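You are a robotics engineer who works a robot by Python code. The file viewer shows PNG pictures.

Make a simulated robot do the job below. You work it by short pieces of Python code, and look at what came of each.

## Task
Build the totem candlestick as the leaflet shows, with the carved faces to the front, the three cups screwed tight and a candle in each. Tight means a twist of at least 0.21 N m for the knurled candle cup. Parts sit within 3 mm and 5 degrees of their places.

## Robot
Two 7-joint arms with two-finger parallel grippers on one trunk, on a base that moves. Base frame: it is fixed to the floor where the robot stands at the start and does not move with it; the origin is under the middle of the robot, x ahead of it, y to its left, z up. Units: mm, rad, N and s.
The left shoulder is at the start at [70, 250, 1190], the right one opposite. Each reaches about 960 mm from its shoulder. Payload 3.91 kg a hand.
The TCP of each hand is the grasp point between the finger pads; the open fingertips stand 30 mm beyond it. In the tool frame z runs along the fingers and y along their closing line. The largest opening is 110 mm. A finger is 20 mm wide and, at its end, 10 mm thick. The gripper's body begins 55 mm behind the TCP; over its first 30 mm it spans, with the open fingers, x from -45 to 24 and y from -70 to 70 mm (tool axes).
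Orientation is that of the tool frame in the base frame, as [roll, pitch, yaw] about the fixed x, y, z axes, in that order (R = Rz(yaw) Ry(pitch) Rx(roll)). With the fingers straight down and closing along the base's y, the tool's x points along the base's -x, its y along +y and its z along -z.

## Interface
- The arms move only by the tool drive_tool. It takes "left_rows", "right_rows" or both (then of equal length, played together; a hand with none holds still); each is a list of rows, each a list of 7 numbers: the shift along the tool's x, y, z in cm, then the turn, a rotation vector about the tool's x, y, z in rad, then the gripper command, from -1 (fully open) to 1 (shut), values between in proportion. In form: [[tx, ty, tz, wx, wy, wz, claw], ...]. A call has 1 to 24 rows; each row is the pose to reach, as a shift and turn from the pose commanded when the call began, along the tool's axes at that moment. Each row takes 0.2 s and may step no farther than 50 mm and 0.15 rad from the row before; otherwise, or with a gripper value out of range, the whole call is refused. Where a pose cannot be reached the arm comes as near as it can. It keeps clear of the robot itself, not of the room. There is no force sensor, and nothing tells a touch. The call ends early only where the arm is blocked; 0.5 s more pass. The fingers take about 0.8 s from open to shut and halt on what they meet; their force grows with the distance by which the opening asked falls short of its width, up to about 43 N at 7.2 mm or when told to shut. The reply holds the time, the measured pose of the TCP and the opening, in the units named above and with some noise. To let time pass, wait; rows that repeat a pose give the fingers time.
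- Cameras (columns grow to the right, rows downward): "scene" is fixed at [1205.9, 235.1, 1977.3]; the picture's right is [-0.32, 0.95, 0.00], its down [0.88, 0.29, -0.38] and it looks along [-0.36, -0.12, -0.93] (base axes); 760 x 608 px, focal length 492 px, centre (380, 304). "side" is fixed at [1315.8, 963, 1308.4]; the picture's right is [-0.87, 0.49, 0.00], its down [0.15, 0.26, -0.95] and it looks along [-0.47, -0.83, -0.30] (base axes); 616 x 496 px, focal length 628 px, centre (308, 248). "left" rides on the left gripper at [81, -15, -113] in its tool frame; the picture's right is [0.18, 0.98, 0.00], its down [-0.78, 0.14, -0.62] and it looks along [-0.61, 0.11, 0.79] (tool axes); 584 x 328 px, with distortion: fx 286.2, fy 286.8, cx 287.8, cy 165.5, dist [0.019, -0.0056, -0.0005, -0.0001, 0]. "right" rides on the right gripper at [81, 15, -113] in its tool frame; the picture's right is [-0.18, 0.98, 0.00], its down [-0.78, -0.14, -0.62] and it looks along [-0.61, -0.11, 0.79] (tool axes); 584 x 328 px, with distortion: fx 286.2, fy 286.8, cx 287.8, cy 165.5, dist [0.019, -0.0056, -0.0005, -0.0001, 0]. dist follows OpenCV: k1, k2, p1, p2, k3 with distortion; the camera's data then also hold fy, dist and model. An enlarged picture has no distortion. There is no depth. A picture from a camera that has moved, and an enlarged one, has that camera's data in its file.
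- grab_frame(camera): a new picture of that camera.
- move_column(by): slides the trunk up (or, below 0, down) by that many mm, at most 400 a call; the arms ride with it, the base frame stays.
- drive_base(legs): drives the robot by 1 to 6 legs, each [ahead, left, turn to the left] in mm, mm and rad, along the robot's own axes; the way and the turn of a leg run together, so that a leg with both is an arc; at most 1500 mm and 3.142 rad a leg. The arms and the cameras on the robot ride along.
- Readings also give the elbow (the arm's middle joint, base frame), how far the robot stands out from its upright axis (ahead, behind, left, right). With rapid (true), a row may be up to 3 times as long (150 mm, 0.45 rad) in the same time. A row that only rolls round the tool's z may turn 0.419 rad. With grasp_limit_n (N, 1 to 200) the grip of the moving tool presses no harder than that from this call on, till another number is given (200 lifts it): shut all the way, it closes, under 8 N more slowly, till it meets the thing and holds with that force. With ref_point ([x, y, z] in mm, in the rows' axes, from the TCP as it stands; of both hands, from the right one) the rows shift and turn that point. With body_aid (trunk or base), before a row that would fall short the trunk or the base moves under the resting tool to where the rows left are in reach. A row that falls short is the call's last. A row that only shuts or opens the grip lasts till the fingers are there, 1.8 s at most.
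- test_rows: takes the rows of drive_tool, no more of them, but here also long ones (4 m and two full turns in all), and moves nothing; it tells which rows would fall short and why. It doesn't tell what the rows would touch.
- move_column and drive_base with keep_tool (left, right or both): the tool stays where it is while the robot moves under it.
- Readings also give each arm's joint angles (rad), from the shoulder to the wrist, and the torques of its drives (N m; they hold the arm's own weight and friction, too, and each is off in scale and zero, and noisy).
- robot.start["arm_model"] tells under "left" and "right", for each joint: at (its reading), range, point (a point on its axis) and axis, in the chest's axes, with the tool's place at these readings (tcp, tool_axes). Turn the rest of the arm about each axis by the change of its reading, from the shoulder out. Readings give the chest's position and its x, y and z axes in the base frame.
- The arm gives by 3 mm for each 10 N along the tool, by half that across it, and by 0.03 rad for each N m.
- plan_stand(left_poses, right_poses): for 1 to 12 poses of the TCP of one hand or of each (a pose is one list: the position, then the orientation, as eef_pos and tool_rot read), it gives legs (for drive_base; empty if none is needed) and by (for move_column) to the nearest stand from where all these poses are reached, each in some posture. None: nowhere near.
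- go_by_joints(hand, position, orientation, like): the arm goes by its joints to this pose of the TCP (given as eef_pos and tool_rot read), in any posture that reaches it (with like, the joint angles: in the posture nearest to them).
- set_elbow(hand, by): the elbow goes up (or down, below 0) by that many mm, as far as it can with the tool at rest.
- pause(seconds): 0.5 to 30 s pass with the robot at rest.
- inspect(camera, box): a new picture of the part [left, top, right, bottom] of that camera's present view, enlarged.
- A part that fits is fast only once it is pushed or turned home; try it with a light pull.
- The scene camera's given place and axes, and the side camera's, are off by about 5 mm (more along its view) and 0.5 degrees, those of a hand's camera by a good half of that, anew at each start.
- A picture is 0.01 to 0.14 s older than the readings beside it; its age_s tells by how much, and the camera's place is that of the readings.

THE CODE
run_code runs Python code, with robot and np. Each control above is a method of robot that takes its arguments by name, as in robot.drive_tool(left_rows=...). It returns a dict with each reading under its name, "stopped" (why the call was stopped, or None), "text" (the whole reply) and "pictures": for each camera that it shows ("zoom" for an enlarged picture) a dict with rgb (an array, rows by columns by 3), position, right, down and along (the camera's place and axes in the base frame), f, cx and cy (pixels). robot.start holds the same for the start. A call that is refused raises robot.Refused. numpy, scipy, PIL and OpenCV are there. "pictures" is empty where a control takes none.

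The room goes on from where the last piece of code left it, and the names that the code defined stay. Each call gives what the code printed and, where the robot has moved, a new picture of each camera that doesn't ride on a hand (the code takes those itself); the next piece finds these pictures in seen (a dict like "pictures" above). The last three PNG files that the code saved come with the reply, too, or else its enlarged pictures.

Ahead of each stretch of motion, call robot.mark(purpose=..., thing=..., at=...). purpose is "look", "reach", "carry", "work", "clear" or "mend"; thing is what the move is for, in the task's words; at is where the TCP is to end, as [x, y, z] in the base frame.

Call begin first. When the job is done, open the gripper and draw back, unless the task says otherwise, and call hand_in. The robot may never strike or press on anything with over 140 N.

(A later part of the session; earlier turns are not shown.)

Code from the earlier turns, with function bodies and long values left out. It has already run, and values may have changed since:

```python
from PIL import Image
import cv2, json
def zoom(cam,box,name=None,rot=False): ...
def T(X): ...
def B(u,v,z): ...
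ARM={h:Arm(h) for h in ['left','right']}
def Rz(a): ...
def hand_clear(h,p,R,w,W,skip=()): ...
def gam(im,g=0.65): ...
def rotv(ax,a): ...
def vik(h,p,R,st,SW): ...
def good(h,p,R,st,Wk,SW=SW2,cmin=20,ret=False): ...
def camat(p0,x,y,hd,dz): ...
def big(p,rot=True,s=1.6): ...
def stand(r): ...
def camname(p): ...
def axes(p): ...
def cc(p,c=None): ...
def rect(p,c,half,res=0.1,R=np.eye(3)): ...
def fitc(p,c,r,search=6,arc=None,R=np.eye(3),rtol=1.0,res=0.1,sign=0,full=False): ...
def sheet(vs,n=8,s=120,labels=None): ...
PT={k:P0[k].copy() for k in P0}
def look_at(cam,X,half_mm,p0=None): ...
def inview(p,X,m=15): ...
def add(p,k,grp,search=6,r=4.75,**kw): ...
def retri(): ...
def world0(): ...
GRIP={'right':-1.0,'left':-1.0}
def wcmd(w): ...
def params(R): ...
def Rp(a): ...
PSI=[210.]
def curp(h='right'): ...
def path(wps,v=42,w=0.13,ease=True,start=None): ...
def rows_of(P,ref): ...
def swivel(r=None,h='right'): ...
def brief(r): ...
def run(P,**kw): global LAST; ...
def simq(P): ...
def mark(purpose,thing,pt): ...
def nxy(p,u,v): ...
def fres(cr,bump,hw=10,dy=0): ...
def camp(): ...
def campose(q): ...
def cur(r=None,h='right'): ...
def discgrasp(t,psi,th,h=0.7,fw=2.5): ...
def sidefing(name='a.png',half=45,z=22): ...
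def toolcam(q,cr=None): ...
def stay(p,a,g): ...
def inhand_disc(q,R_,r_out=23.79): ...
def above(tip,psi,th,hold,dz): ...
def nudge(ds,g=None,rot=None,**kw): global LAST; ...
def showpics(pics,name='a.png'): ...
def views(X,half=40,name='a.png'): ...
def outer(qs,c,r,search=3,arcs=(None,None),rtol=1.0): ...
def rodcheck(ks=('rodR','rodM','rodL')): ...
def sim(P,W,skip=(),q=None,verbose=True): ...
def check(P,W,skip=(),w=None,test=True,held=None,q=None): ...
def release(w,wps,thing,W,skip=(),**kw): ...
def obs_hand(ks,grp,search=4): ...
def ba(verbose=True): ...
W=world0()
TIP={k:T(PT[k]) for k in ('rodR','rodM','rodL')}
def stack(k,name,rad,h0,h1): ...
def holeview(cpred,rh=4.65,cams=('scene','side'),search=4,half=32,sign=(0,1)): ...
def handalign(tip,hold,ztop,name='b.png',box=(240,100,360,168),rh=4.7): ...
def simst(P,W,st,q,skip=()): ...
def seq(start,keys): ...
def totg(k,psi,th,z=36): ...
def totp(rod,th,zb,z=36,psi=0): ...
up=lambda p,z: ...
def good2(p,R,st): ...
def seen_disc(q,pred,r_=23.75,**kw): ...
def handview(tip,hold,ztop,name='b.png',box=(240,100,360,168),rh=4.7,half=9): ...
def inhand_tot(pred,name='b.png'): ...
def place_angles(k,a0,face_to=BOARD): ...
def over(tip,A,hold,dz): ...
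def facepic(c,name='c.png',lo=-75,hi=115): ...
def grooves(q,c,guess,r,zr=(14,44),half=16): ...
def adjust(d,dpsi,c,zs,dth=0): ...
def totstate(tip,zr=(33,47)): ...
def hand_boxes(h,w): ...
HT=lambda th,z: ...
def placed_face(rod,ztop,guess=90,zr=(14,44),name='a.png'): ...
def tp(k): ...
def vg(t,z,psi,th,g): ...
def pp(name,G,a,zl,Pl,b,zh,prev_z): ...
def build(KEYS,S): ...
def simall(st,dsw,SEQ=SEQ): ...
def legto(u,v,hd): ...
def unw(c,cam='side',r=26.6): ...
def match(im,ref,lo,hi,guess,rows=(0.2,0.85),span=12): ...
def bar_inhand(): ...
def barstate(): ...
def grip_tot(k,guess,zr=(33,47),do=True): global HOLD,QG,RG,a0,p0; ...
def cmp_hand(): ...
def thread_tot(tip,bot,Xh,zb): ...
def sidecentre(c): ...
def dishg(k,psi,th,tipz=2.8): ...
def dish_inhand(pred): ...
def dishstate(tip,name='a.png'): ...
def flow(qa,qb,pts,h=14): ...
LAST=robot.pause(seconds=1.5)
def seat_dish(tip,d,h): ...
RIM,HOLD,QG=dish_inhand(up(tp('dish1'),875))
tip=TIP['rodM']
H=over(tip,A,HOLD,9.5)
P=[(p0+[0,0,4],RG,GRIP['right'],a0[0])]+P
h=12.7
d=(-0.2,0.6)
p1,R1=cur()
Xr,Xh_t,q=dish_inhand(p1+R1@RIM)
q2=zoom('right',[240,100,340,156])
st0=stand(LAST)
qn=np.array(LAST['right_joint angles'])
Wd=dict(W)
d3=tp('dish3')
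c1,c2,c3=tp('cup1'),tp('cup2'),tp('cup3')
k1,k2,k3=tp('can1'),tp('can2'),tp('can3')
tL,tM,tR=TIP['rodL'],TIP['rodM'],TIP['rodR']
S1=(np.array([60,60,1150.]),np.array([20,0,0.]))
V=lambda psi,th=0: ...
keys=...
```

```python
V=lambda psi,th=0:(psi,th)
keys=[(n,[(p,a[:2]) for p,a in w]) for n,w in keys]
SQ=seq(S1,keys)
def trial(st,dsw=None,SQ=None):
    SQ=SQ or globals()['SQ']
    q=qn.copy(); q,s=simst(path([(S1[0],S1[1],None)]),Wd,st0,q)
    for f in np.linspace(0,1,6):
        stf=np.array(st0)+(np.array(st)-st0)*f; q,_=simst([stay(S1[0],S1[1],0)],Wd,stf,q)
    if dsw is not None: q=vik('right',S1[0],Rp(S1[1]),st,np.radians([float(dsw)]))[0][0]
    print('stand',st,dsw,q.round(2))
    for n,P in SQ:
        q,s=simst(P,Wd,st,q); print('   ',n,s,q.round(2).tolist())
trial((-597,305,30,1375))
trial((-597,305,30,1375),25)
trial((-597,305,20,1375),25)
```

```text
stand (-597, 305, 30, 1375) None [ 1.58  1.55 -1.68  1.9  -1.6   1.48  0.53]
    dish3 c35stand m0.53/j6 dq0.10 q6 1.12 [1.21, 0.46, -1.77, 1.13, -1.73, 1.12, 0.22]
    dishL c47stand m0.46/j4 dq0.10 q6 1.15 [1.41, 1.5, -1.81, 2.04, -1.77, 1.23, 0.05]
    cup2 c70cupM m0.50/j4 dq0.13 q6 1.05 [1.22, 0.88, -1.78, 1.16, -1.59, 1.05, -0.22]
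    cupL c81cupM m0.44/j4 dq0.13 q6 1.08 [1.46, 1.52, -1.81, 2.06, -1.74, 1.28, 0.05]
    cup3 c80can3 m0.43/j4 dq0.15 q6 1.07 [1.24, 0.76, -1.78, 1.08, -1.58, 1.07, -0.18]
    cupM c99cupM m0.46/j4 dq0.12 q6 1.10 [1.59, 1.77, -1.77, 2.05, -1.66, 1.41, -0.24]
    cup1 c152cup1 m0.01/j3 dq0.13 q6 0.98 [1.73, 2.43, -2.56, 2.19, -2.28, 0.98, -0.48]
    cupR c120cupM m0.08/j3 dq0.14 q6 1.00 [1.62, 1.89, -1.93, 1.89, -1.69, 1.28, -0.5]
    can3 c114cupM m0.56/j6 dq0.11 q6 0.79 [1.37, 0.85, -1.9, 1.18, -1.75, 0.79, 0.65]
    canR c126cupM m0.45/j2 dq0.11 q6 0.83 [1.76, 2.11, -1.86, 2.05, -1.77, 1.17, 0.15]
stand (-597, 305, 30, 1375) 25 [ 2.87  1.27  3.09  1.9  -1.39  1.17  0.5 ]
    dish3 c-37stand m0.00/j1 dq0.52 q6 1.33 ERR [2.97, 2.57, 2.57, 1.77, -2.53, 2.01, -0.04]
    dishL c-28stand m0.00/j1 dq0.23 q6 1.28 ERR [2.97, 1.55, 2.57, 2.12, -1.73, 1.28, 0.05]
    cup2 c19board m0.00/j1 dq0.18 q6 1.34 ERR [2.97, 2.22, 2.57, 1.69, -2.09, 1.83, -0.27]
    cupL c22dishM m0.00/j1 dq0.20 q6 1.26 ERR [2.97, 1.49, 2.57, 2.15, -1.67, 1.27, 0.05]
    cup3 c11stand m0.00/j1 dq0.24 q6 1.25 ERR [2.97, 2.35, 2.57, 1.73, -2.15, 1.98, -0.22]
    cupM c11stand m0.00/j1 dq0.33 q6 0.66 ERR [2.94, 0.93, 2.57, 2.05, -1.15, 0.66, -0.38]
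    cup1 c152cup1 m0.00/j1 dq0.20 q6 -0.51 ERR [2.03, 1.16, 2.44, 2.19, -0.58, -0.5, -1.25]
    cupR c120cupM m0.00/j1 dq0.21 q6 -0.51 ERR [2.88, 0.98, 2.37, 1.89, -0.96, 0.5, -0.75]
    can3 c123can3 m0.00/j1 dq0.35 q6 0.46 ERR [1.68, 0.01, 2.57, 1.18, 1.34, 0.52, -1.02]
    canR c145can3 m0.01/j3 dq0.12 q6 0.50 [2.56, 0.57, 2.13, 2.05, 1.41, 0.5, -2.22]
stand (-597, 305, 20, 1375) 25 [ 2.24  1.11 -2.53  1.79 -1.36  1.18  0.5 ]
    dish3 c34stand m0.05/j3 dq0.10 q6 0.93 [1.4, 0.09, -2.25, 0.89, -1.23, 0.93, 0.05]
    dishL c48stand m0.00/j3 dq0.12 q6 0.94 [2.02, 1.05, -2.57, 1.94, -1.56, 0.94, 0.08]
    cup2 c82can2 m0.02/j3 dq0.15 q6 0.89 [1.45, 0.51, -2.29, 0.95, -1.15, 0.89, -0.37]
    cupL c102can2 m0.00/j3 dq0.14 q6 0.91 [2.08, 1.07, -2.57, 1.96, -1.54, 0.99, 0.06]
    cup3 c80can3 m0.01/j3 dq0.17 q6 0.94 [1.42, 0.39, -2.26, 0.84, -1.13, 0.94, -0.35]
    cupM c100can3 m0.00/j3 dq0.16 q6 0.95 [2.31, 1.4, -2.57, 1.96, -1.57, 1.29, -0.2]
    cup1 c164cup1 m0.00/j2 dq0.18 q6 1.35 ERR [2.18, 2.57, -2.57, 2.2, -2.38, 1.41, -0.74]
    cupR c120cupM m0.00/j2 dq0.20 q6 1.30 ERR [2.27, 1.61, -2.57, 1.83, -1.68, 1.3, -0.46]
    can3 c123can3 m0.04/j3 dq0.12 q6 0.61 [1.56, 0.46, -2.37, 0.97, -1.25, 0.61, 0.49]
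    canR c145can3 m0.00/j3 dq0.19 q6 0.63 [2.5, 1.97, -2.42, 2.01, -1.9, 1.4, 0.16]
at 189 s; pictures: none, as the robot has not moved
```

```python
import time,re
SQ2=[(n,P[::2]+[P[-1]]) for n,P in SQ]
def trial2(st):
    q=qn.copy(); q,s=simst(path([(S1[0],S1[1],None)])[-1:],Wd,st0,q)
    for f in np.linspace(0,1,4):
        stf=np.array(st0)+(np.array(st)-st0)*f; q,_=simst([stay(S1[0],S1[1],0)],Wd,stf,q)
    cm=(999,''); mm=(9,''); q4=9; err=[]
    for n,P in SQ2:
        q,s=simst(P,Wd,st,q); c_=int(re.match(r'c(-?\d+)',s).group(1)); m_=float(s.split()[1][1:].split('/')[0]); cm=min(cm,(c_,n)); mm=min(mm,(m_,n+s.split()[1][-3:])); q4=min(q4,q[3])
        if 'ERR' in s: err.append(n)
    return cm,mm,round(q4,2),err
t0=time.time()
for v,hd in ((305,30),(305,20),(305,10),(270,20),(270,30),(250,20),(250,30),(280,12)):
    for z in (1370,1410):
        print((v,hd,z),trial2((-600,v,hd,z)),flush=True)
    if time.time()-t0>45: break
```

```text
(305, 30, 1370) ((34, 'dish3'), (0.03, 'cup1/j3'), np.float64(1.07), [])
(305, 30, 1410) ((35, 'dish3'), (0.0, 'cup1/j3'), np.float64(0.97), ['cup1', 'cupR'])
(305, 20, 1370) ((8, 'dish3'), (0.01, 'cup1/j3'), np.float64(0.83), [])
(305, 20, 1410) ((11, 'dish3'), (0.0, 'cup1/j3'), np.float64(0.71), ['cup1'])
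(305, 10, 1370) ((-14, 'dish3'), (0.15, 'cup1/j4'), np.float64(0.43), [])
(305, 10, 1410) ((-46, 'cupM'), (0.0, 'can3/j2'), np.float64(0.03), ['cup3', 'cupM', 'cup1', 'cupR', 'can3', 'canR'])
(270, 20, 1370) ((2, 'dish3'), (0.01, 'cup1/j3'), np.float64(0.75), [])
(270, 20, 1410) ((4, 'dish3'), (0.0, 'cup1/j3'), np.float64(0.6), [])
(270, 30, 1370) ((29, 'dish3'), (0.0, 'cup1/j3'), np.float64(1.02), ['cup1'])
(270, 30, 1410) ((30, 'dish3'), (0.0, 'cup1/j3'), np.float64(0.92), ['cup1'])
(250, 20, 1370) ((-2, 'dish3'), (0.02, 'cup1/j4'), np.float64(0.65), [])
(250, 20, 1410) ((0, 'dish3'), (0.0, 'cup1/j3'), np.float64(0.46), [])
(250, 30, 1370) ((25, 'dish3'), (0.0, 'cup1/j3'), np.float64(0.96), ['cup1'])
(250, 30, 1410) ((26, 'dish3'), (0.0, 'cup1/j3'), np.float64(0.85), ['cup1'])
(280, 12, 1370) ((-14, 'dish3'), (0.1, 'cup1/j4'), np.float64(0.45), [])
(280, 12, 1410) ((-47, 'cupM'), (0.0, 'can3/j2'), np.float64(0.03), ['dish3', 'cup3', 'cupM', 'cup1', 'cupR', 'can3', 'canR'])
at 189 s; pictures: none, as the robot has not moved
```

```python
p0,a0=curp(); F=(-599,305,30)
S1p=np.r_[np.array(st0[:2])+Rz(np.radians(st0[2]-F[2]))[:2,:2]@(d3[:2]-F[:2]),1130]; print(S1p)
g92=wcmd(90); wps=[(p0+[22,0,18],a0,g92),(np.array([62,50,1135]),(18,0,0),g92),(S1p,(40,0,0),g92)]
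g0=GRIP['right']; GRIP['right']=wcmd(88); P=path(wps); GRIP['right']=g0
check(P,W,test=False); leg=legto(*F); print(leg)
# the hand's sweep while the base moves
cl=[]
for f in np.linspace(0,1,9):
    c=np.array(st0[:2])+(np.array(F[:2])-st0[:2])*f; ang=(F[2]-st0[2])*f; pp_=np.r_[c+Rz(np.radians(ang))[:2,:2]@(S1p[:2]-st0[:2]),1130]
    cl.append((pp_[:2].round().tolist(),hand_clear('right',pp_,Rp((40+ang,0,0)),90,Wd)))
print(cl)
```

```text
[  83.1115568   118.03203958 1130.        ]
8 rows; hand clearance 6.7 dishM at row 0; [6, 16, 24, 35, 51, 69, 87, 92]
arm clearance (np.float64(171.6), 'dishM', 0) joint margin (np.float64(0.54), 6, 2) max step 0.11 err 0.0000 min q6 1.43 end q [1.54, 0.6, -1.66, 1.44, -1.58, 1.47, 0.31] elbow [-129. -184. 1358.]
[43.2, 98.3, 0.348]
[([83.0, 118.0], (np.float64(92.57202425924378), 'brownL')), ([87.0, 162.0], (np.float64(100.49853341952829), 'stand')), ([90.0, 205.0], (np.float64(99.51600435970109), 'stand')), ([91.0, 249.0], (np.float64(97.3026581671962), 'g1b')), ([92.0, 293.0], (np.float64(93.9010798921617), 'stand')), ([90.0, 336.0], (np.float64(89.28239599801127), 'stand')), ([88.0, 380.0], (np.float64(83.46980542881933), 'stand')), ([84.0, 423.0], (np.float64(76.47714601315846), 'stand')), ([79.0, 466.0], (np.float64(68.32180590928401), 'stand'))]
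at 189 s; pictures: none, as the robot has not moved
```

```python
mark('clear','teal dish',P[1][0]); run([(p0,Rp(a0),wcmd(88),a0[0])])
mark('reach','teal dish',up(d3,890)); run(P)
LAST=robot.drive_base(legs=[leg]); PSI[0]=60; print(LAST['stopped'],stand(LAST)); brief(LAST)
lp=T(LAST['left_eef_pos']); W['lefthand']=('c',lp[0],lp[1],110,lp[2]-35,1700); print(lp)
q=camp(); Image.fromarray(gam(q['rgb'])).save('b.png'); views(TIP['rodM'],45,'a.png')
p0,a0=curp(); G=up(d3,891.2); Ag=(60,0,0)
P=path([(G+[0,0,25],Ag,None),(G,Ag,None)]); check(P,W,skip=('dish3',))
```

```text
t 189.9 stop None tcp [-2.7000e+00 -8.0000e-01  1.0989e+03] ang [0.39 0.17 0.06] w 88.3 sw 5 q [1.51, 0.96, -1.69, 1.83, -1.66, 1.41, 1.04] tq [15.15, 2.69, 9.36, 0.57, -0.15, -0.07, 0.07] chz 1369.3
t 192.1 stop None tcp [  83.7  118.7 1131.1] ang [ 3.978e+01  2.200e-01 -2.000e-02] w 89.3 sw 4 q [1.56, 0.61, -1.66, 1.46, -1.57, 1.47, 0.33] tq [19.86, 1.7, 9.31, -0.13, -0.21, -0.23, 0.09] chz 1362.1
None (np.float64(-601.0035114316997), np.float64(306.4032298243064), np.float64(29.81570601963987), np.float64(1363.3))
t 194.1 stop None tcp [  75.5  469.1 1131.3] ang [5.965e+01 2.800e-01 2.000e-02] w 89.3 sw 4 q [1.56, 0.61, -1.66, 1.46, -1.57, 1.47, 0.33] tq [19.54, 1.78, 9.41, -0.11, -0.19, -0.09, 0.12] chz 1363.3
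[-225.64918137  821.81003702 1318.7       ]
7 rows; hand clearance 30.1 foot at row 6; [65, 62, 62, 51, 47, 32, 30]
arm clearance (np.float64(33.1), 'stand', 6) joint margin (np.float64(0.57), 6, 0) max step 0.08 err 0.0000 min q6 1.14 end q [1.23, 0.47, -1.76, 1.15, -1.72, 1.14, 0.22] elbow [ -41.  153. 1239.]
every row is in reach
at 194 s; pictures: scene, side, b.png, a.png
```

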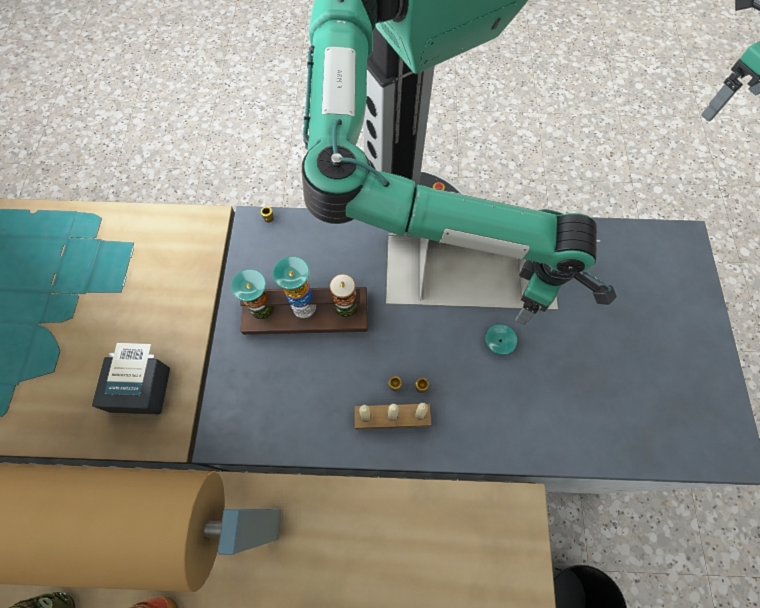

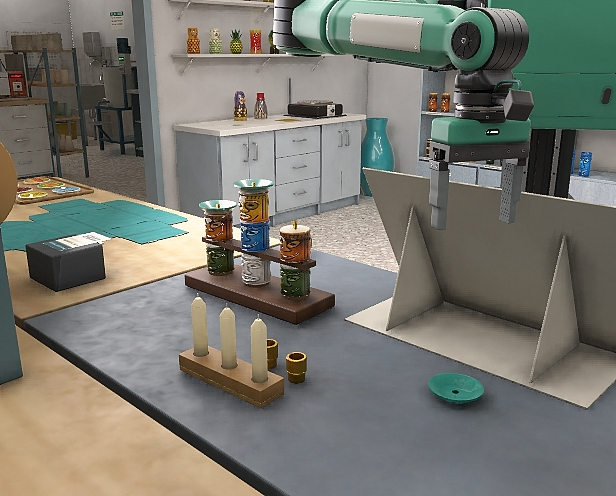

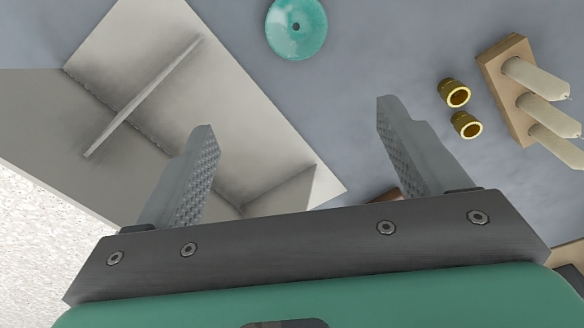

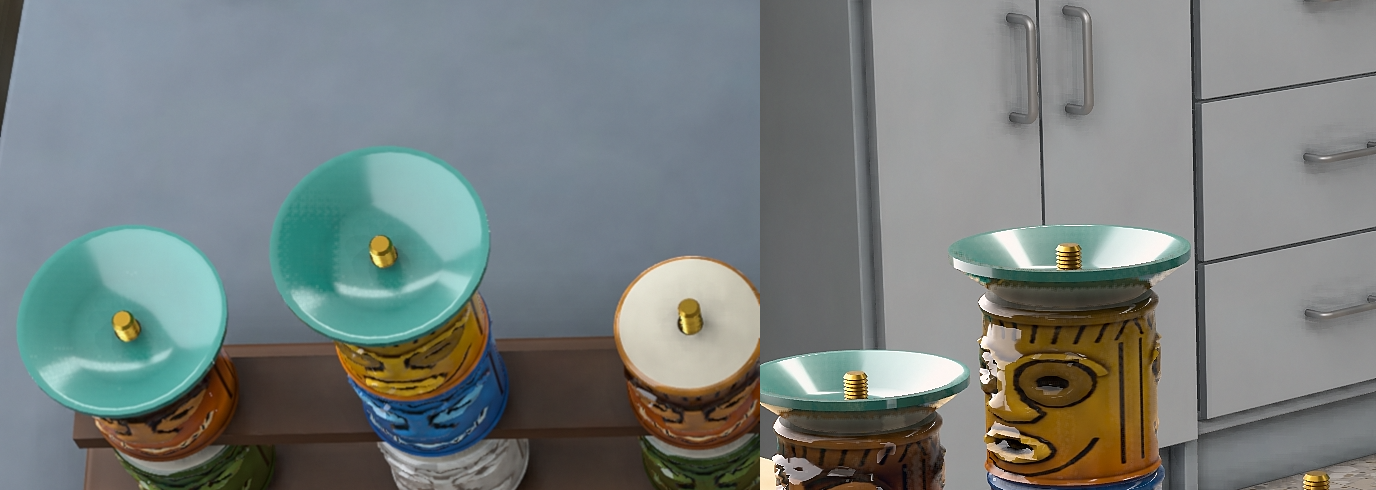

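```python
run(P)
Xr,Xh_t,q=dish_inhand(up(d3,875)); Image.fromarray(gam(q['rgb'])).save('b.png'); views(d3+[0,0,10],55,'a.png'); print(T(LAST['right_elbow']))
```

```text
t 196.0 stop None tcp [ 78.  465.  890.3] ang [ 6.016e+01 -6.000e-02  1.700e-01] w 89.3 sw 7 q [1.23, 0.48, -1.74, 1.17, -1.74, 1.15, 0.22] tq [19.83, 3.52, 7.59, 1.07, -0.25, -0.23, 0.1] chz 1363.3
rim [ 2.    0.94 16.24] 36.73 0.19 hole-rim (table axes) [-0.31 -0.49 -9.  ] 4.65
[ -41.29665855  144.80592527 1237.        ]
at 196 s; pictures: scene, side, b.png, a.png
```

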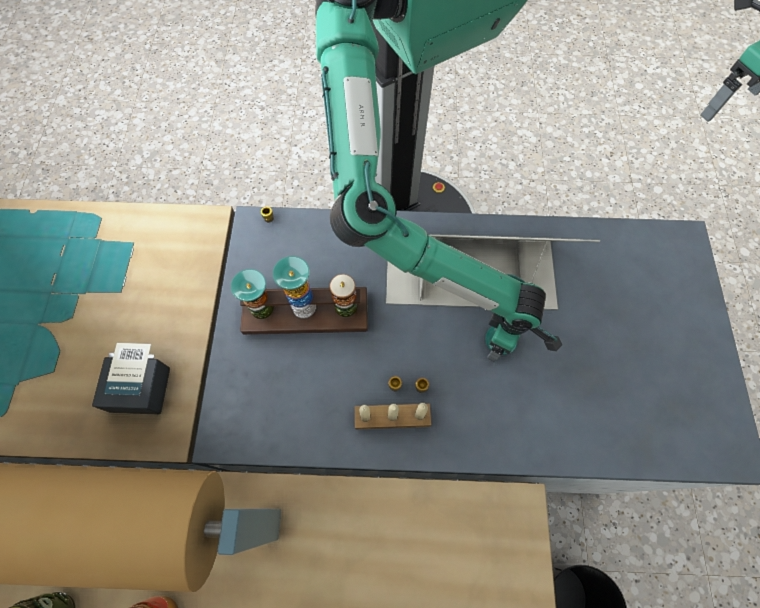

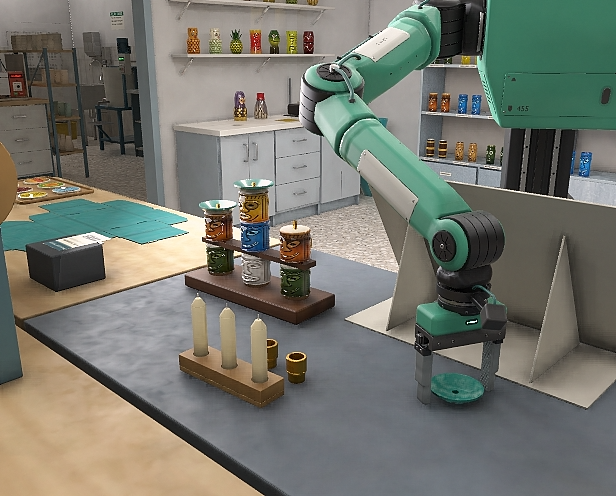

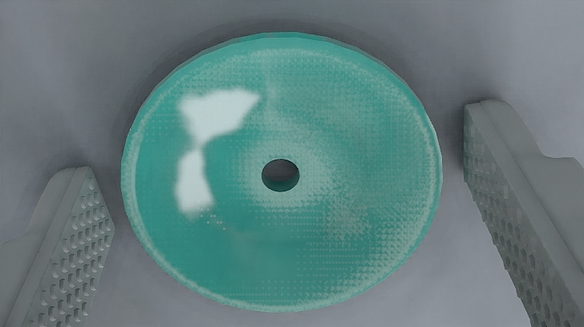

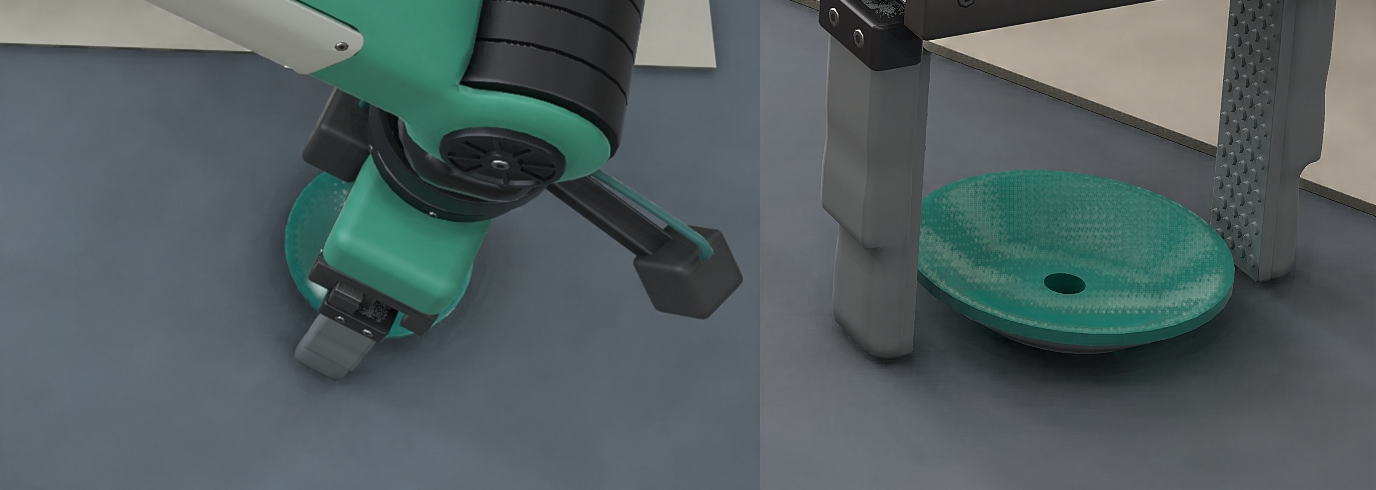

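```python
p0,R0=cur(); d=R0@np.array([1.5,0.7,0.6])
nudge([d,d],g=[wcmd(80),wcmd(68.5)],grasp_limit_n=8)
RIM,HOLD,QG=dish_inhand(up(d3,875)); p0,a0=curp(); RG=Rp(a0); Image.fromarray(gam(QG['rgb'])).save('b.png')
W.pop('dish3',None); tip=TIP['rodL']
# keep the dish's own tilt while the hand turns about the vertical
A=(32,a0[1],a0[2]); H=over(tip,A,HOLD,9.5)
P=path([(p0+[1,-1,25],a0,None),(np.array([85,400,1010]),(56,a0[1],a0[2]),None),(np.array([75,250,1072]),(44,a0[1],a0[2]),None),(np.array([32,148,H[2]+10]),(35,a0[1],a0[2]),None),(H+[8,11,4],A,None),(H,A,None)],v=34)
P=[(p0+[0,0,4],RG,GRIP['right'],a0[0])]+P
check(P,W,held=(HOLD,37,-5,9),w=74,test=False)
```

```text
t 197.4 stop None tcp [ 79.9 463.9 890. ] ang [60.15 -0.25  0.12] w 72.6 sw 8 q [1.23, 0.48, -1.74, 1.16, -1.74, 1.16, 0.22] tq [19.35, 2.7, 7.62, 0.96, -0.07, -0.06, 0.05] chz 1363.3
rim [ 1.14  0.31 15.64] 36.8 0.17 hole-rim (table axes) [-0.27 -0.42 -9.  ] 4.63
17 rows; hand clearance 15.1 dishM at row 16; [38, 41, 60, 74, 79, 75, 76, 77, 77, 76, 76, 71, 61, 42, 28, 21, 15]
held clearance (np.float64(4.499999999999773), 'rodL') [48, 51, 68, 90, 106, 121, 109, 101, 94, 89, 90, 78, 50, 29, 13, 8, 4]
arm clearance (np.float64(33.8), 'stand', 0) joint margin (np.float64(0.46), 4, 16) max step 0.08 err 0.0001 min q6 1.16 end q [1.42, 1.52, -1.73, 2.06, -1.72, 1.31, 0.52] elbow [-188. -205. 1355.]
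at 197 s; pictures: scene, side, b.png
```

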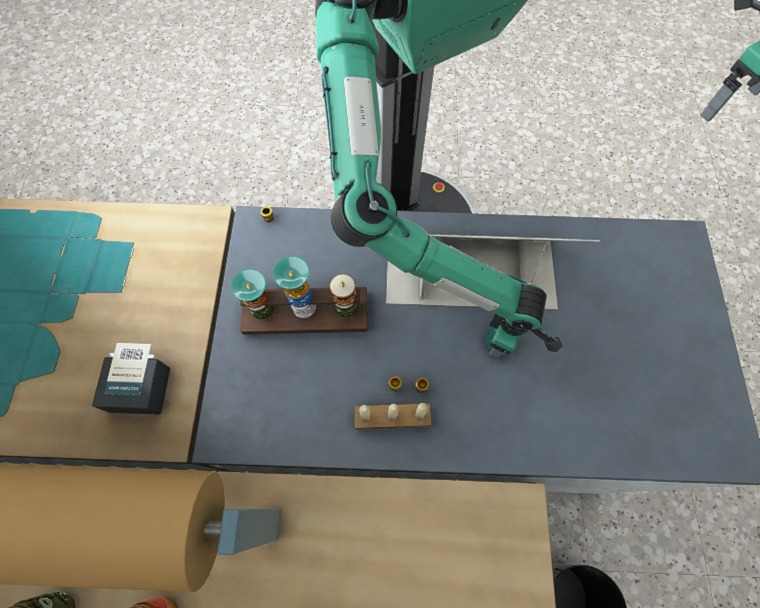

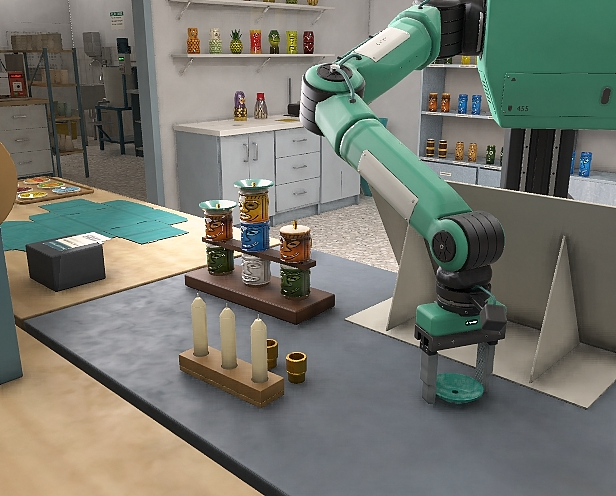

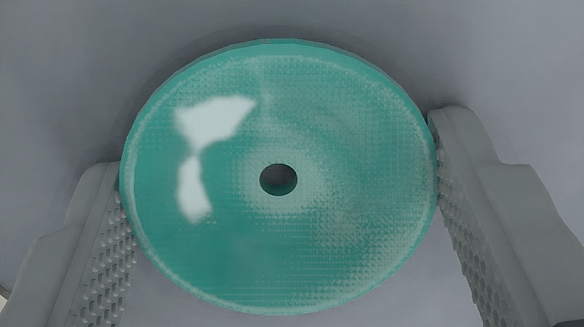

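```python
mark('carry','teal dish',H-[0,0,18])
nudge([[0,0,3],[0,0,7],[0,0,11]])
p1,R1=cur(); Xr,Xh_t,q=dish_inhand(p1+R1@RIM); print(Xh_t-HOLD, flow(QG,q,[(279,180),(279,45),(160,90),(170,280)]))
assert LAST['right_gripper_width']>71 and np.linalg.norm(Xh_t-HOLD)<1.2
P=path([(p0+[2,-4,40],a0,None),(np.array([85,400,1010]),(56,a0[1],a0[2]),None),(np.array([75,250,1072]),(44,a0[1],a0[2]),None),(np.array([32,148,H[2]+10]),(35,a0[1],a0[2]),None),(H+[8,11,4],A,None),(H,A,None)],v=34)
run(P); X,pred,Xh_t,Xr=dishstate(tip)
```

```text
t 198.3 stop None tcp [ 80.8 464.8 901.6] ang [60.14 -0.2   0.1 ] w 72.6 sw 7 q [1.25, 0.48, -1.76, 1.18, -1.72, 1.16, 0.23] tq [19.6, 3.34, 8.0, 0.46, -0.15, 0.05, 0.06] chz 1362.9
rim [ 0.79  0.28 15.98] 36.9 0.2 hole-rim (table axes) [-0.19 -0.28 -9.  ] 4.65
[-0.1966538  -0.02795593  0.33515455] [(np.float64(0.0), np.float64(0.0), 0.91), (np.float64(0.0), np.float64(0.0), 0.99), (np.float64(0.0), np.float64(0.0), 0.99), (np.float64(0.0), np.float64(0.25), 0.93)]
t 201.9 stop None tcp [  -4.8   99.3 1064.1] ang [31.87 -0.31  0.07] w 72.6 sw 10 q [1.4, 1.53, -1.7, 2.07, -1.72, 1.32, 0.52] tq [7.73, 4.8, 8.66, 1.41, -0.03, 0.04, 0.08] chz 1361.3
rim [ 0.55  0.3  15.96] 36.91 0.07 hole-rim (table axes) [-0.09 -0.01 -9.  ] 4.66
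hole-tip tri [-2.66 -0.57  9.05] [0.37 0.37] r 4.63 36.15 scene at pred z [-2.15 -0.78  9.49] pred [-1.72 -0.57  9.49]
at 202 s; pictures: scene, side, a.png, b.png
```

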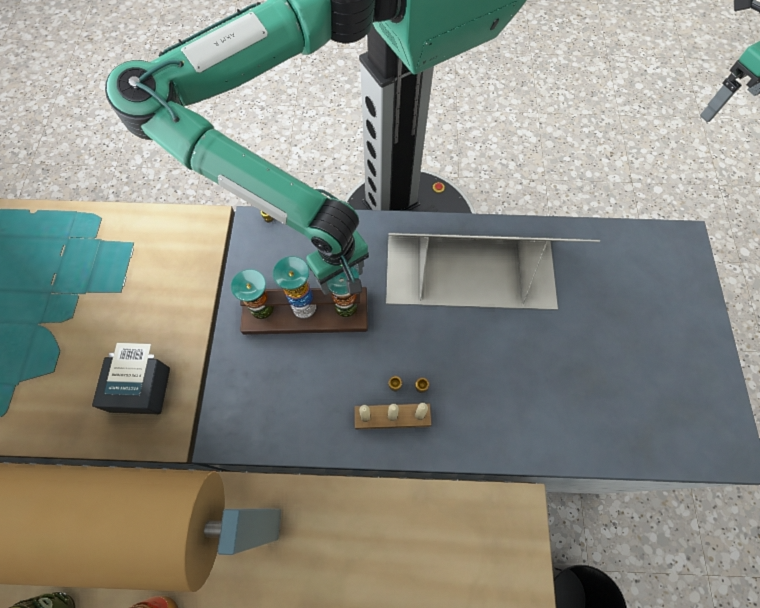

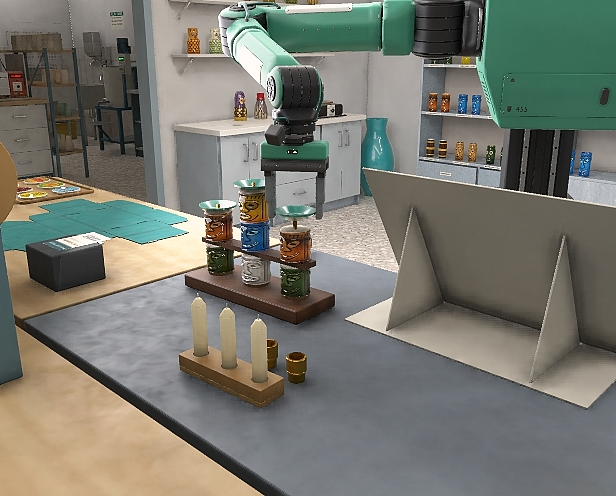

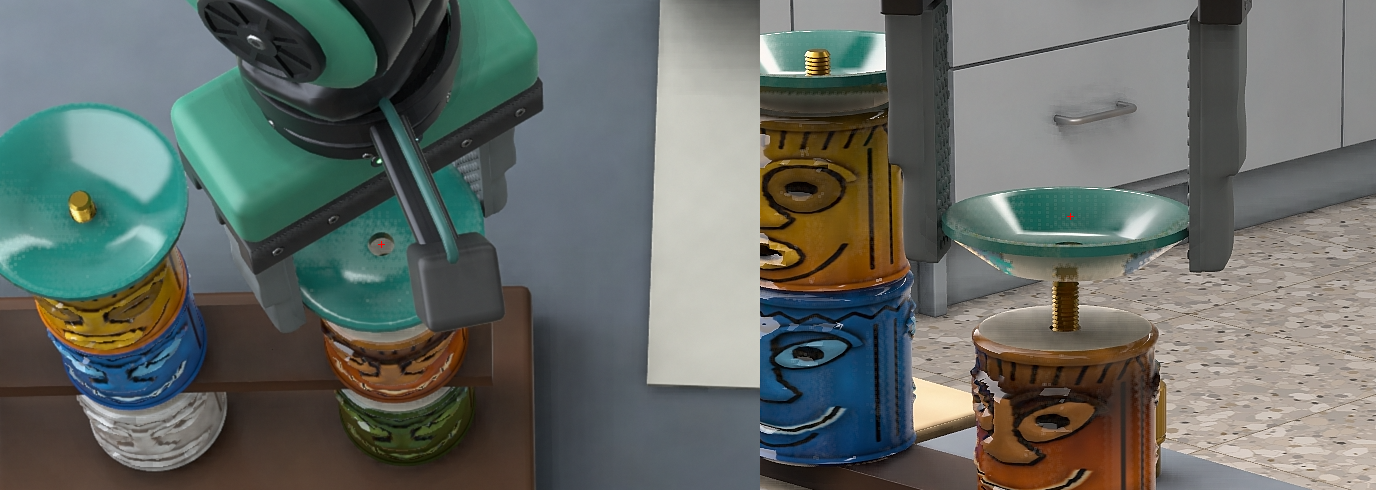

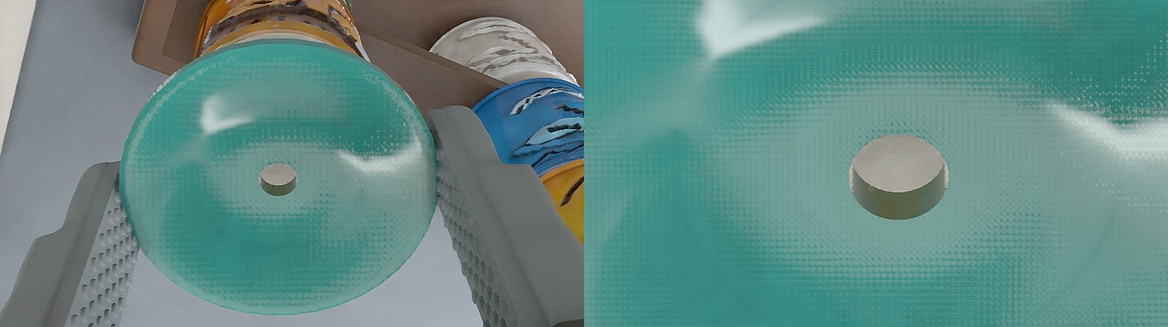

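```python
h=9.3; d=(2.2,0.9)
nudge([[d[0],d[1],-z] for z in (1.3,3.5,6,10,14.5,h+8.7)])
p1,R1=cur(); Xr,Xh_t,q=dish_inhand(p1+R1@RIM); q2=zoom('right',[240,100,340,156]); Image.fromarray(np.hstack([gam(q['rgb'])[:327],gam(q2['rgb'])[:327]])).save('b.png'); views(tip,45,'a.png')
stack('rodL','dishL',37.5,126,140)
m=(c2+c3)/2; qs=[look_at(cam,B(m[0],m[1],880),20) for cam in ('scene','side')]
Image.fromarray(np.hstack([gam(cv2.resize(q['rgb'][120:400,130:q['rgb'].shape[1]-130],None,fx=1.7,fy=1.7,interpolation=cv2.INTER_CUBIC)) for q in qs])).save('c.png')
```

```text
t 204.0 stop None tcp [  -2.7  101.  1045.8] ang [31.88 -0.28  0.06] w 72.6 sw 11 q [1.37, 1.51, -1.72, 2.05, -1.74, 1.27, 0.53] tq [8.34, 4.87, 8.84, 1.33, -0.22, -0.21, 0.11] chz 1361.4
rim [ 0.68  0.34 15.86] 36.94 0.08 hole-rim (table axes) [-0.26  0.   -9.  ] 4.57
at 204 s; pictures: scene, side, b.png, a.png, c.png
```

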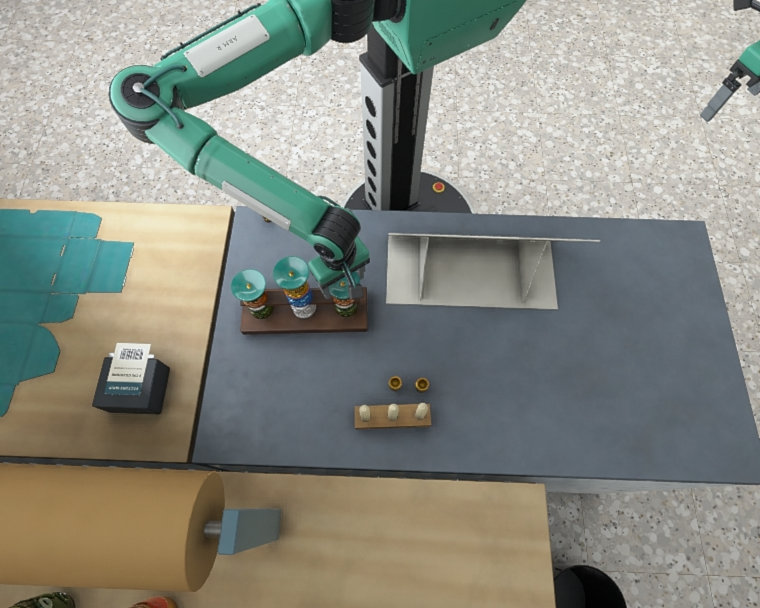

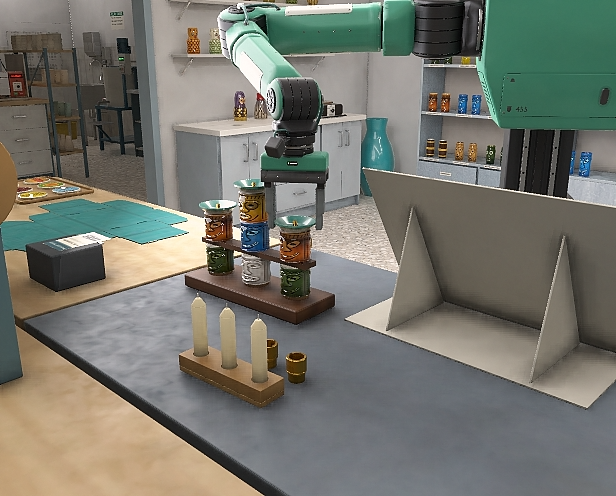

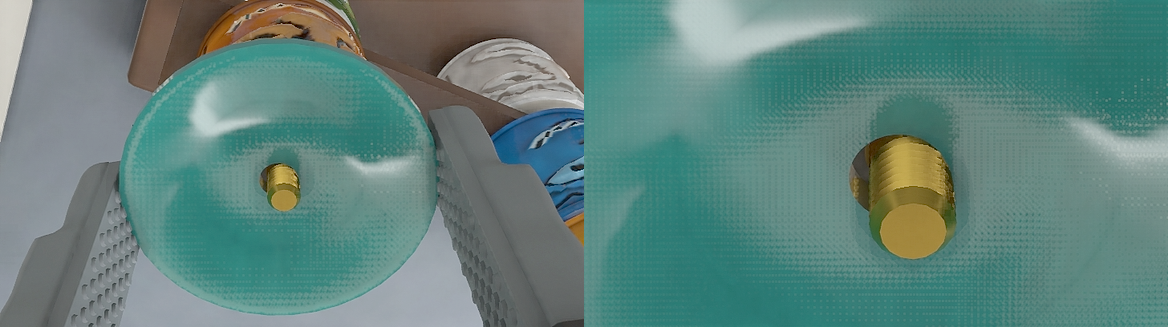

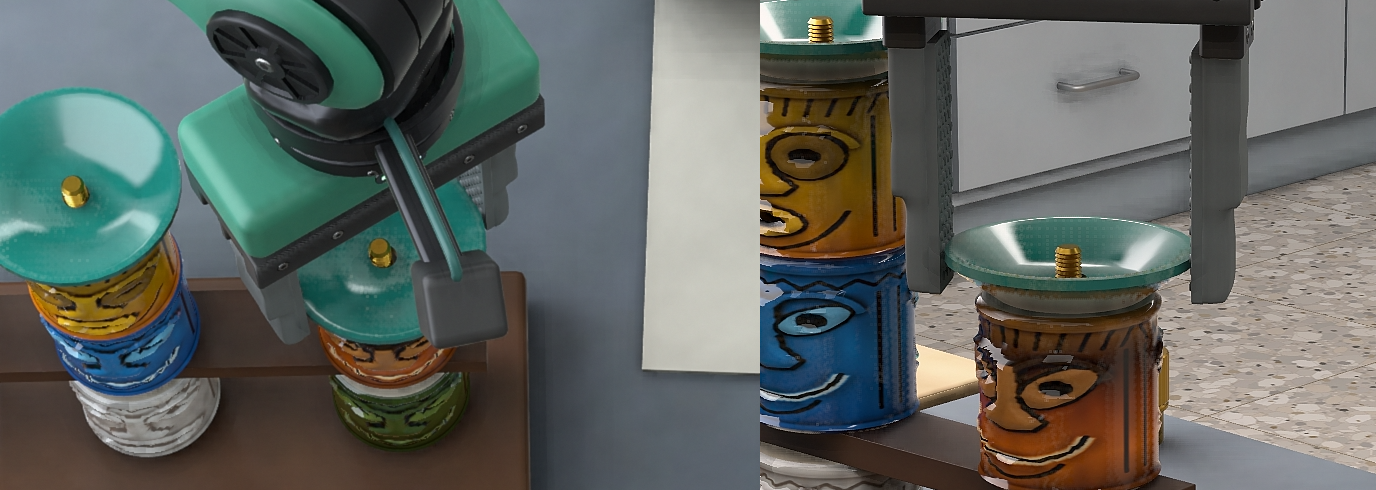

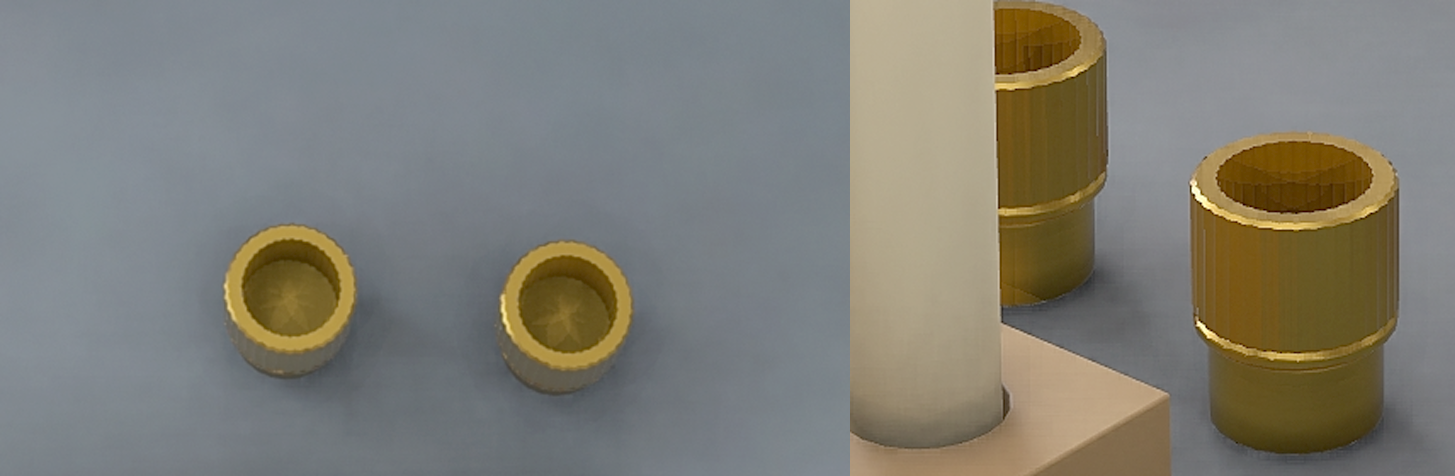

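```python
X3,e,pics=holeview(c3,rh=10.9,sign=(1,1),half=30,search=2); print('cup3',X3,e,[round(f['r'],2) for q,f in pics])
for k in ('cup2','cup3','cup1'):
    t=tp(k); q=look_at('scene',B(*t),20); f=fitc(cc(q),B(t[0],t[1],X3[2]),10.9,2,rtol=0.6,sign=1); f2=fitc(cc(q),B(t[0],t[1],X3[2]-1),14.5,2,rtol=0.8,sign=-1); print(k,t,T(f['X']),round(f['r'],2),T(f2['X']),round(f2['r'],2))
# profile of cup3 in the side picture
q=look_at('side',B(X3[0],X3[1],880),20); qc=cc(q); az=T(qc['position'])-X3; az=np.arctan2(az[1],az[0]); print(np.degrees(az))
Rv=np.stack([B(-np.sin(az),np.cos(az),0)-B(0,0,0),[0,0,-1.],[0,0,0]],1)
im,g=rect(qc,B(X3[0],X3[1],880),28,0.06,Rv); im=gam(im)
for z in (861,876,898): cv2.line(im,(0,int((880-z+28)/0.06)),(60,int((880-z+28)/0.06)),(255,0,0),1)
for x in (-14.5,-12,12,14.5): cv2.line(im,(int((x+28)/0.06),0),(int((x+28)/0.06),900),(255,0,0),1)
Image.fromarray(im).save('a.png')
```

```text
cup3 [188.44382396 271.81776374 897.98246883] [0.01 0.01] [np.float64(10.89), np.float64(10.93)]
cup2 [183.35580776 211.58225397 898.0022759 ] [183.68122389 211.07899375 897.98246883] 10.88 [183.47862209 211.09053276 896.98246883] 13.96
cup3 [188.34456068 271.70196012 897.60427438] [188.44894351 271.81395117 897.98246883] 10.88 [188.25983835 271.88267872 896.98246883] 13.97
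cup1 [-270.54534743 -107.84849523  897.82431088] [-271.70613193 -109.25199029  897.98246883] 10.87 [-268.61259922 -106.34563982  896.98246883] 14.96
41.8312993782051
at 204 s; pictures: a.png
```

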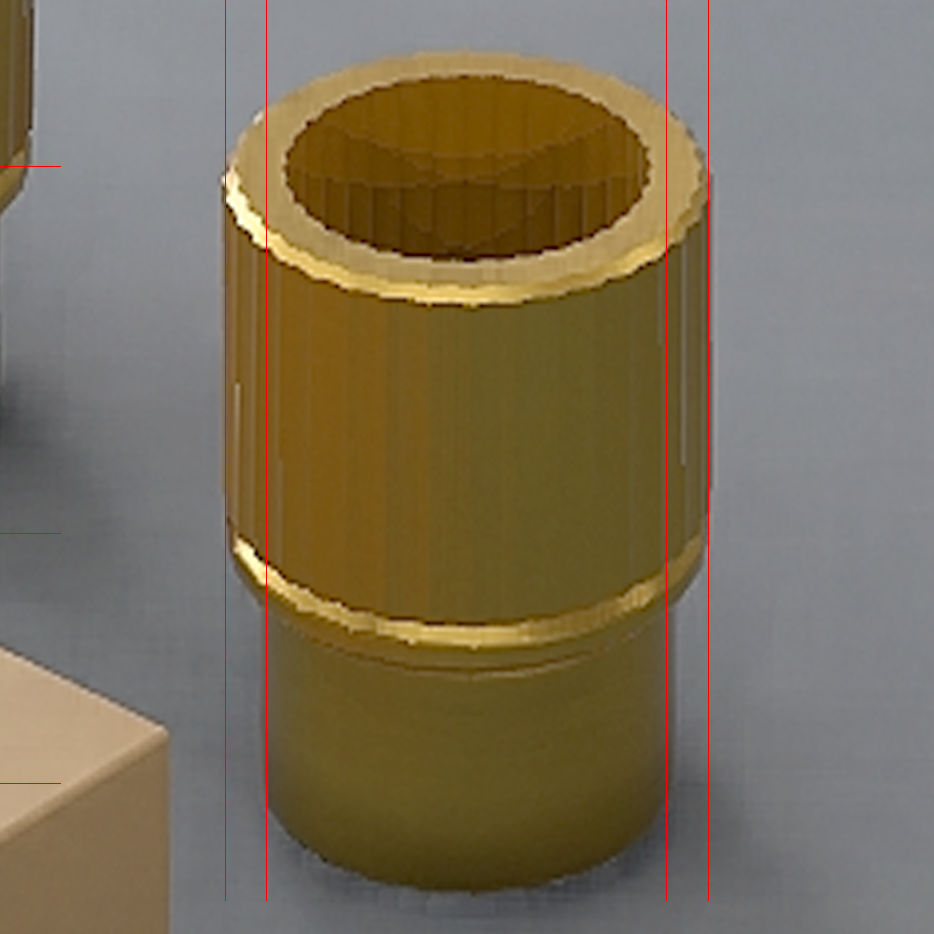

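```python
PT['cup2']=B(183.68,211.08,898); PT['cup3']=B(188.45,271.81,898); c2,c3=tp('cup2'),tp('cup3')
W['cup2']=('c',c2[0],c2[1],15,861,898)
p0,a0=curp(); R0=Rp(a0); sh=R0@np.array([0,1.0,0.2]); p0s=p0+sh
G=up(c2,904.8); Ag=(30,0,0); g46=wcmd(46)
wps=[(p0s+[17,12,22],a0,wcmd(88)),(np.array([85,152,1058]),Ag,wcmd(70)),(G+[-18,-10,85],Ag,g46),(G+[0,0,28],Ag,g46),(G,Ag,g46)]
g0=GRIP['right']; GRIP['right']=wcmd(88); P=path(wps,start=(p0s,a0)); GRIP['right']=g0
check(P,W,skip=('cup2',),test=False)
rows=[[0,0,0.008*i,0,0,0.41*i,1.0] for i in range(1,4)]; print(robot.test_rows(right_rows=rows)['text'])
rows=[[0.02*i,0,0.008*i,0,0,0.41*i,1.0] for i in range(1,4)]; print(robot.test_rows(right_rows=rows)['text'])
```

```text
9 rows; hand clearance 6.8 dishL at row 0; [6, 21, 51, 86, 81, 60, 36, 13, 12]
arm clearance (np.float64(71.2), 'dishM', 8) joint margin (np.float64(0.49), 4, 0) max step 0.13 err 0.0000 min q6 1.10 end q [1.21, 0.89, -1.71, 1.15, -1.62, 1.1, 0.29] elbow [ -56.  -14. 1265.]
every row is in reach
every row is in reach
at 204 s; pictures: scene, side
```

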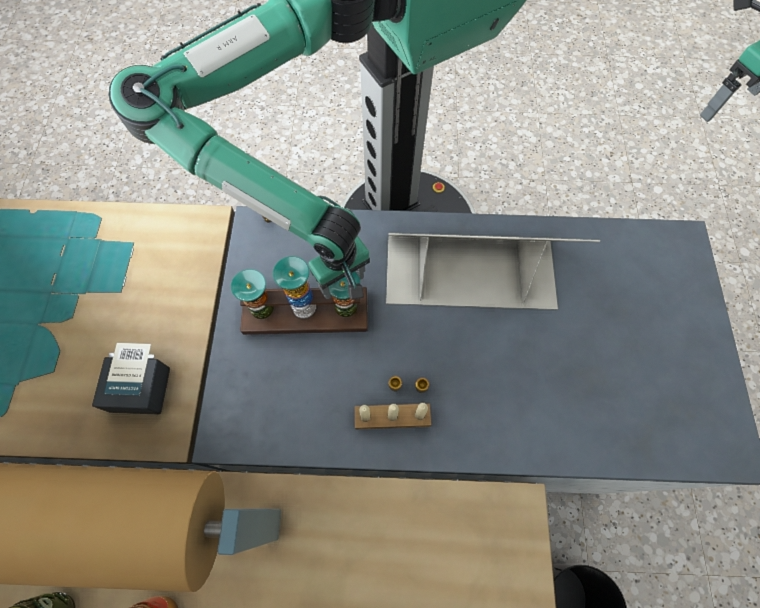

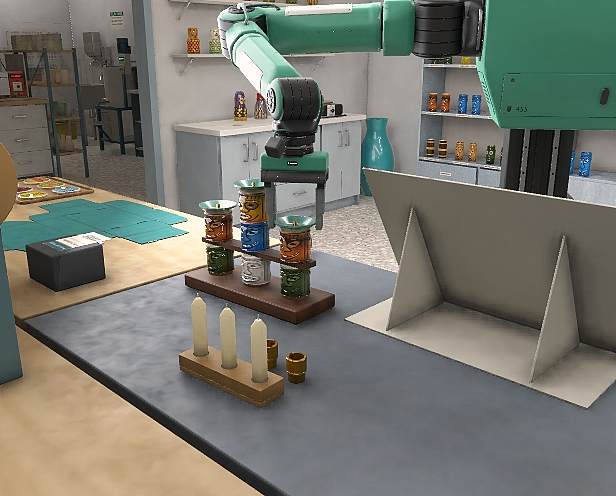

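```python
mark('clear','teal dish',P[1][0]); run([(p0s,R0,GRIP['right'],a0[0]),(p0s,R0,wcmd(88),a0[0])])
mark('reach','candle cup',G); run(P)
def cup_inhand(pred,name='b.png',search=3):
    """bore mouth centre in the tool frame: (at the predicted height, scaled by the known radius)"""
    p0,R0=cur(); q=zoom('right',[225,85,385,175]); tc=toolcam(q)
    f=fitc(tc,R0.T@(pred-p0),10.9,search,R=R0.T,rtol=0.8,sign=1); Xs=tc['position']+(f['X']-tc['position'])*10.89/f['r']
    if name:
        im=gam(q['rgb']).copy(); cv2.drawMarker(im,tuple(np.round(f['uv']).astype(int)),(255,0,0),0,8); Image.fromarray(im).save(name)
    print('cup top in tool',f['X'].round(2),'scaled',Xs.round(2),'r',round(f['r'],2),'e',round(f['e'],3)); return f['X'],Xs,q
cup_inhand(c2); views(c2-[0,0,10],45,'a.png')
```

```text
t 204.7 stop None tcp [  -2.8  100.4 1045. ] ang [31.87 -0.3   0.1 ] w 88.3 sw 11 q [1.37, 1.51, -1.72, 2.05, -1.74, 1.27, 0.52] tq [7.41, 5.58, 8.31, 1.14, -0.16, -0.18, 0.02] chz 1361.4
t 207.1 stop None tcp [184.8 211.4 906.5] ang [30.15  0.04 -0.06] w 55.4 sw 16 q [1.24, 0.9, -1.75, 1.17, -1.6, 1.08, 0.3] tq [16.18, 7.13, 7.82, -0.41, -0.15, 0.01, 0.07] chz 1362.9
cup top in tool [-1.24  0.6   8.48] scaled [-0.63  0.68  7.61] r 10.97 e 0.064
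at 207 s; pictures: scene, side, b.png, a.png
```

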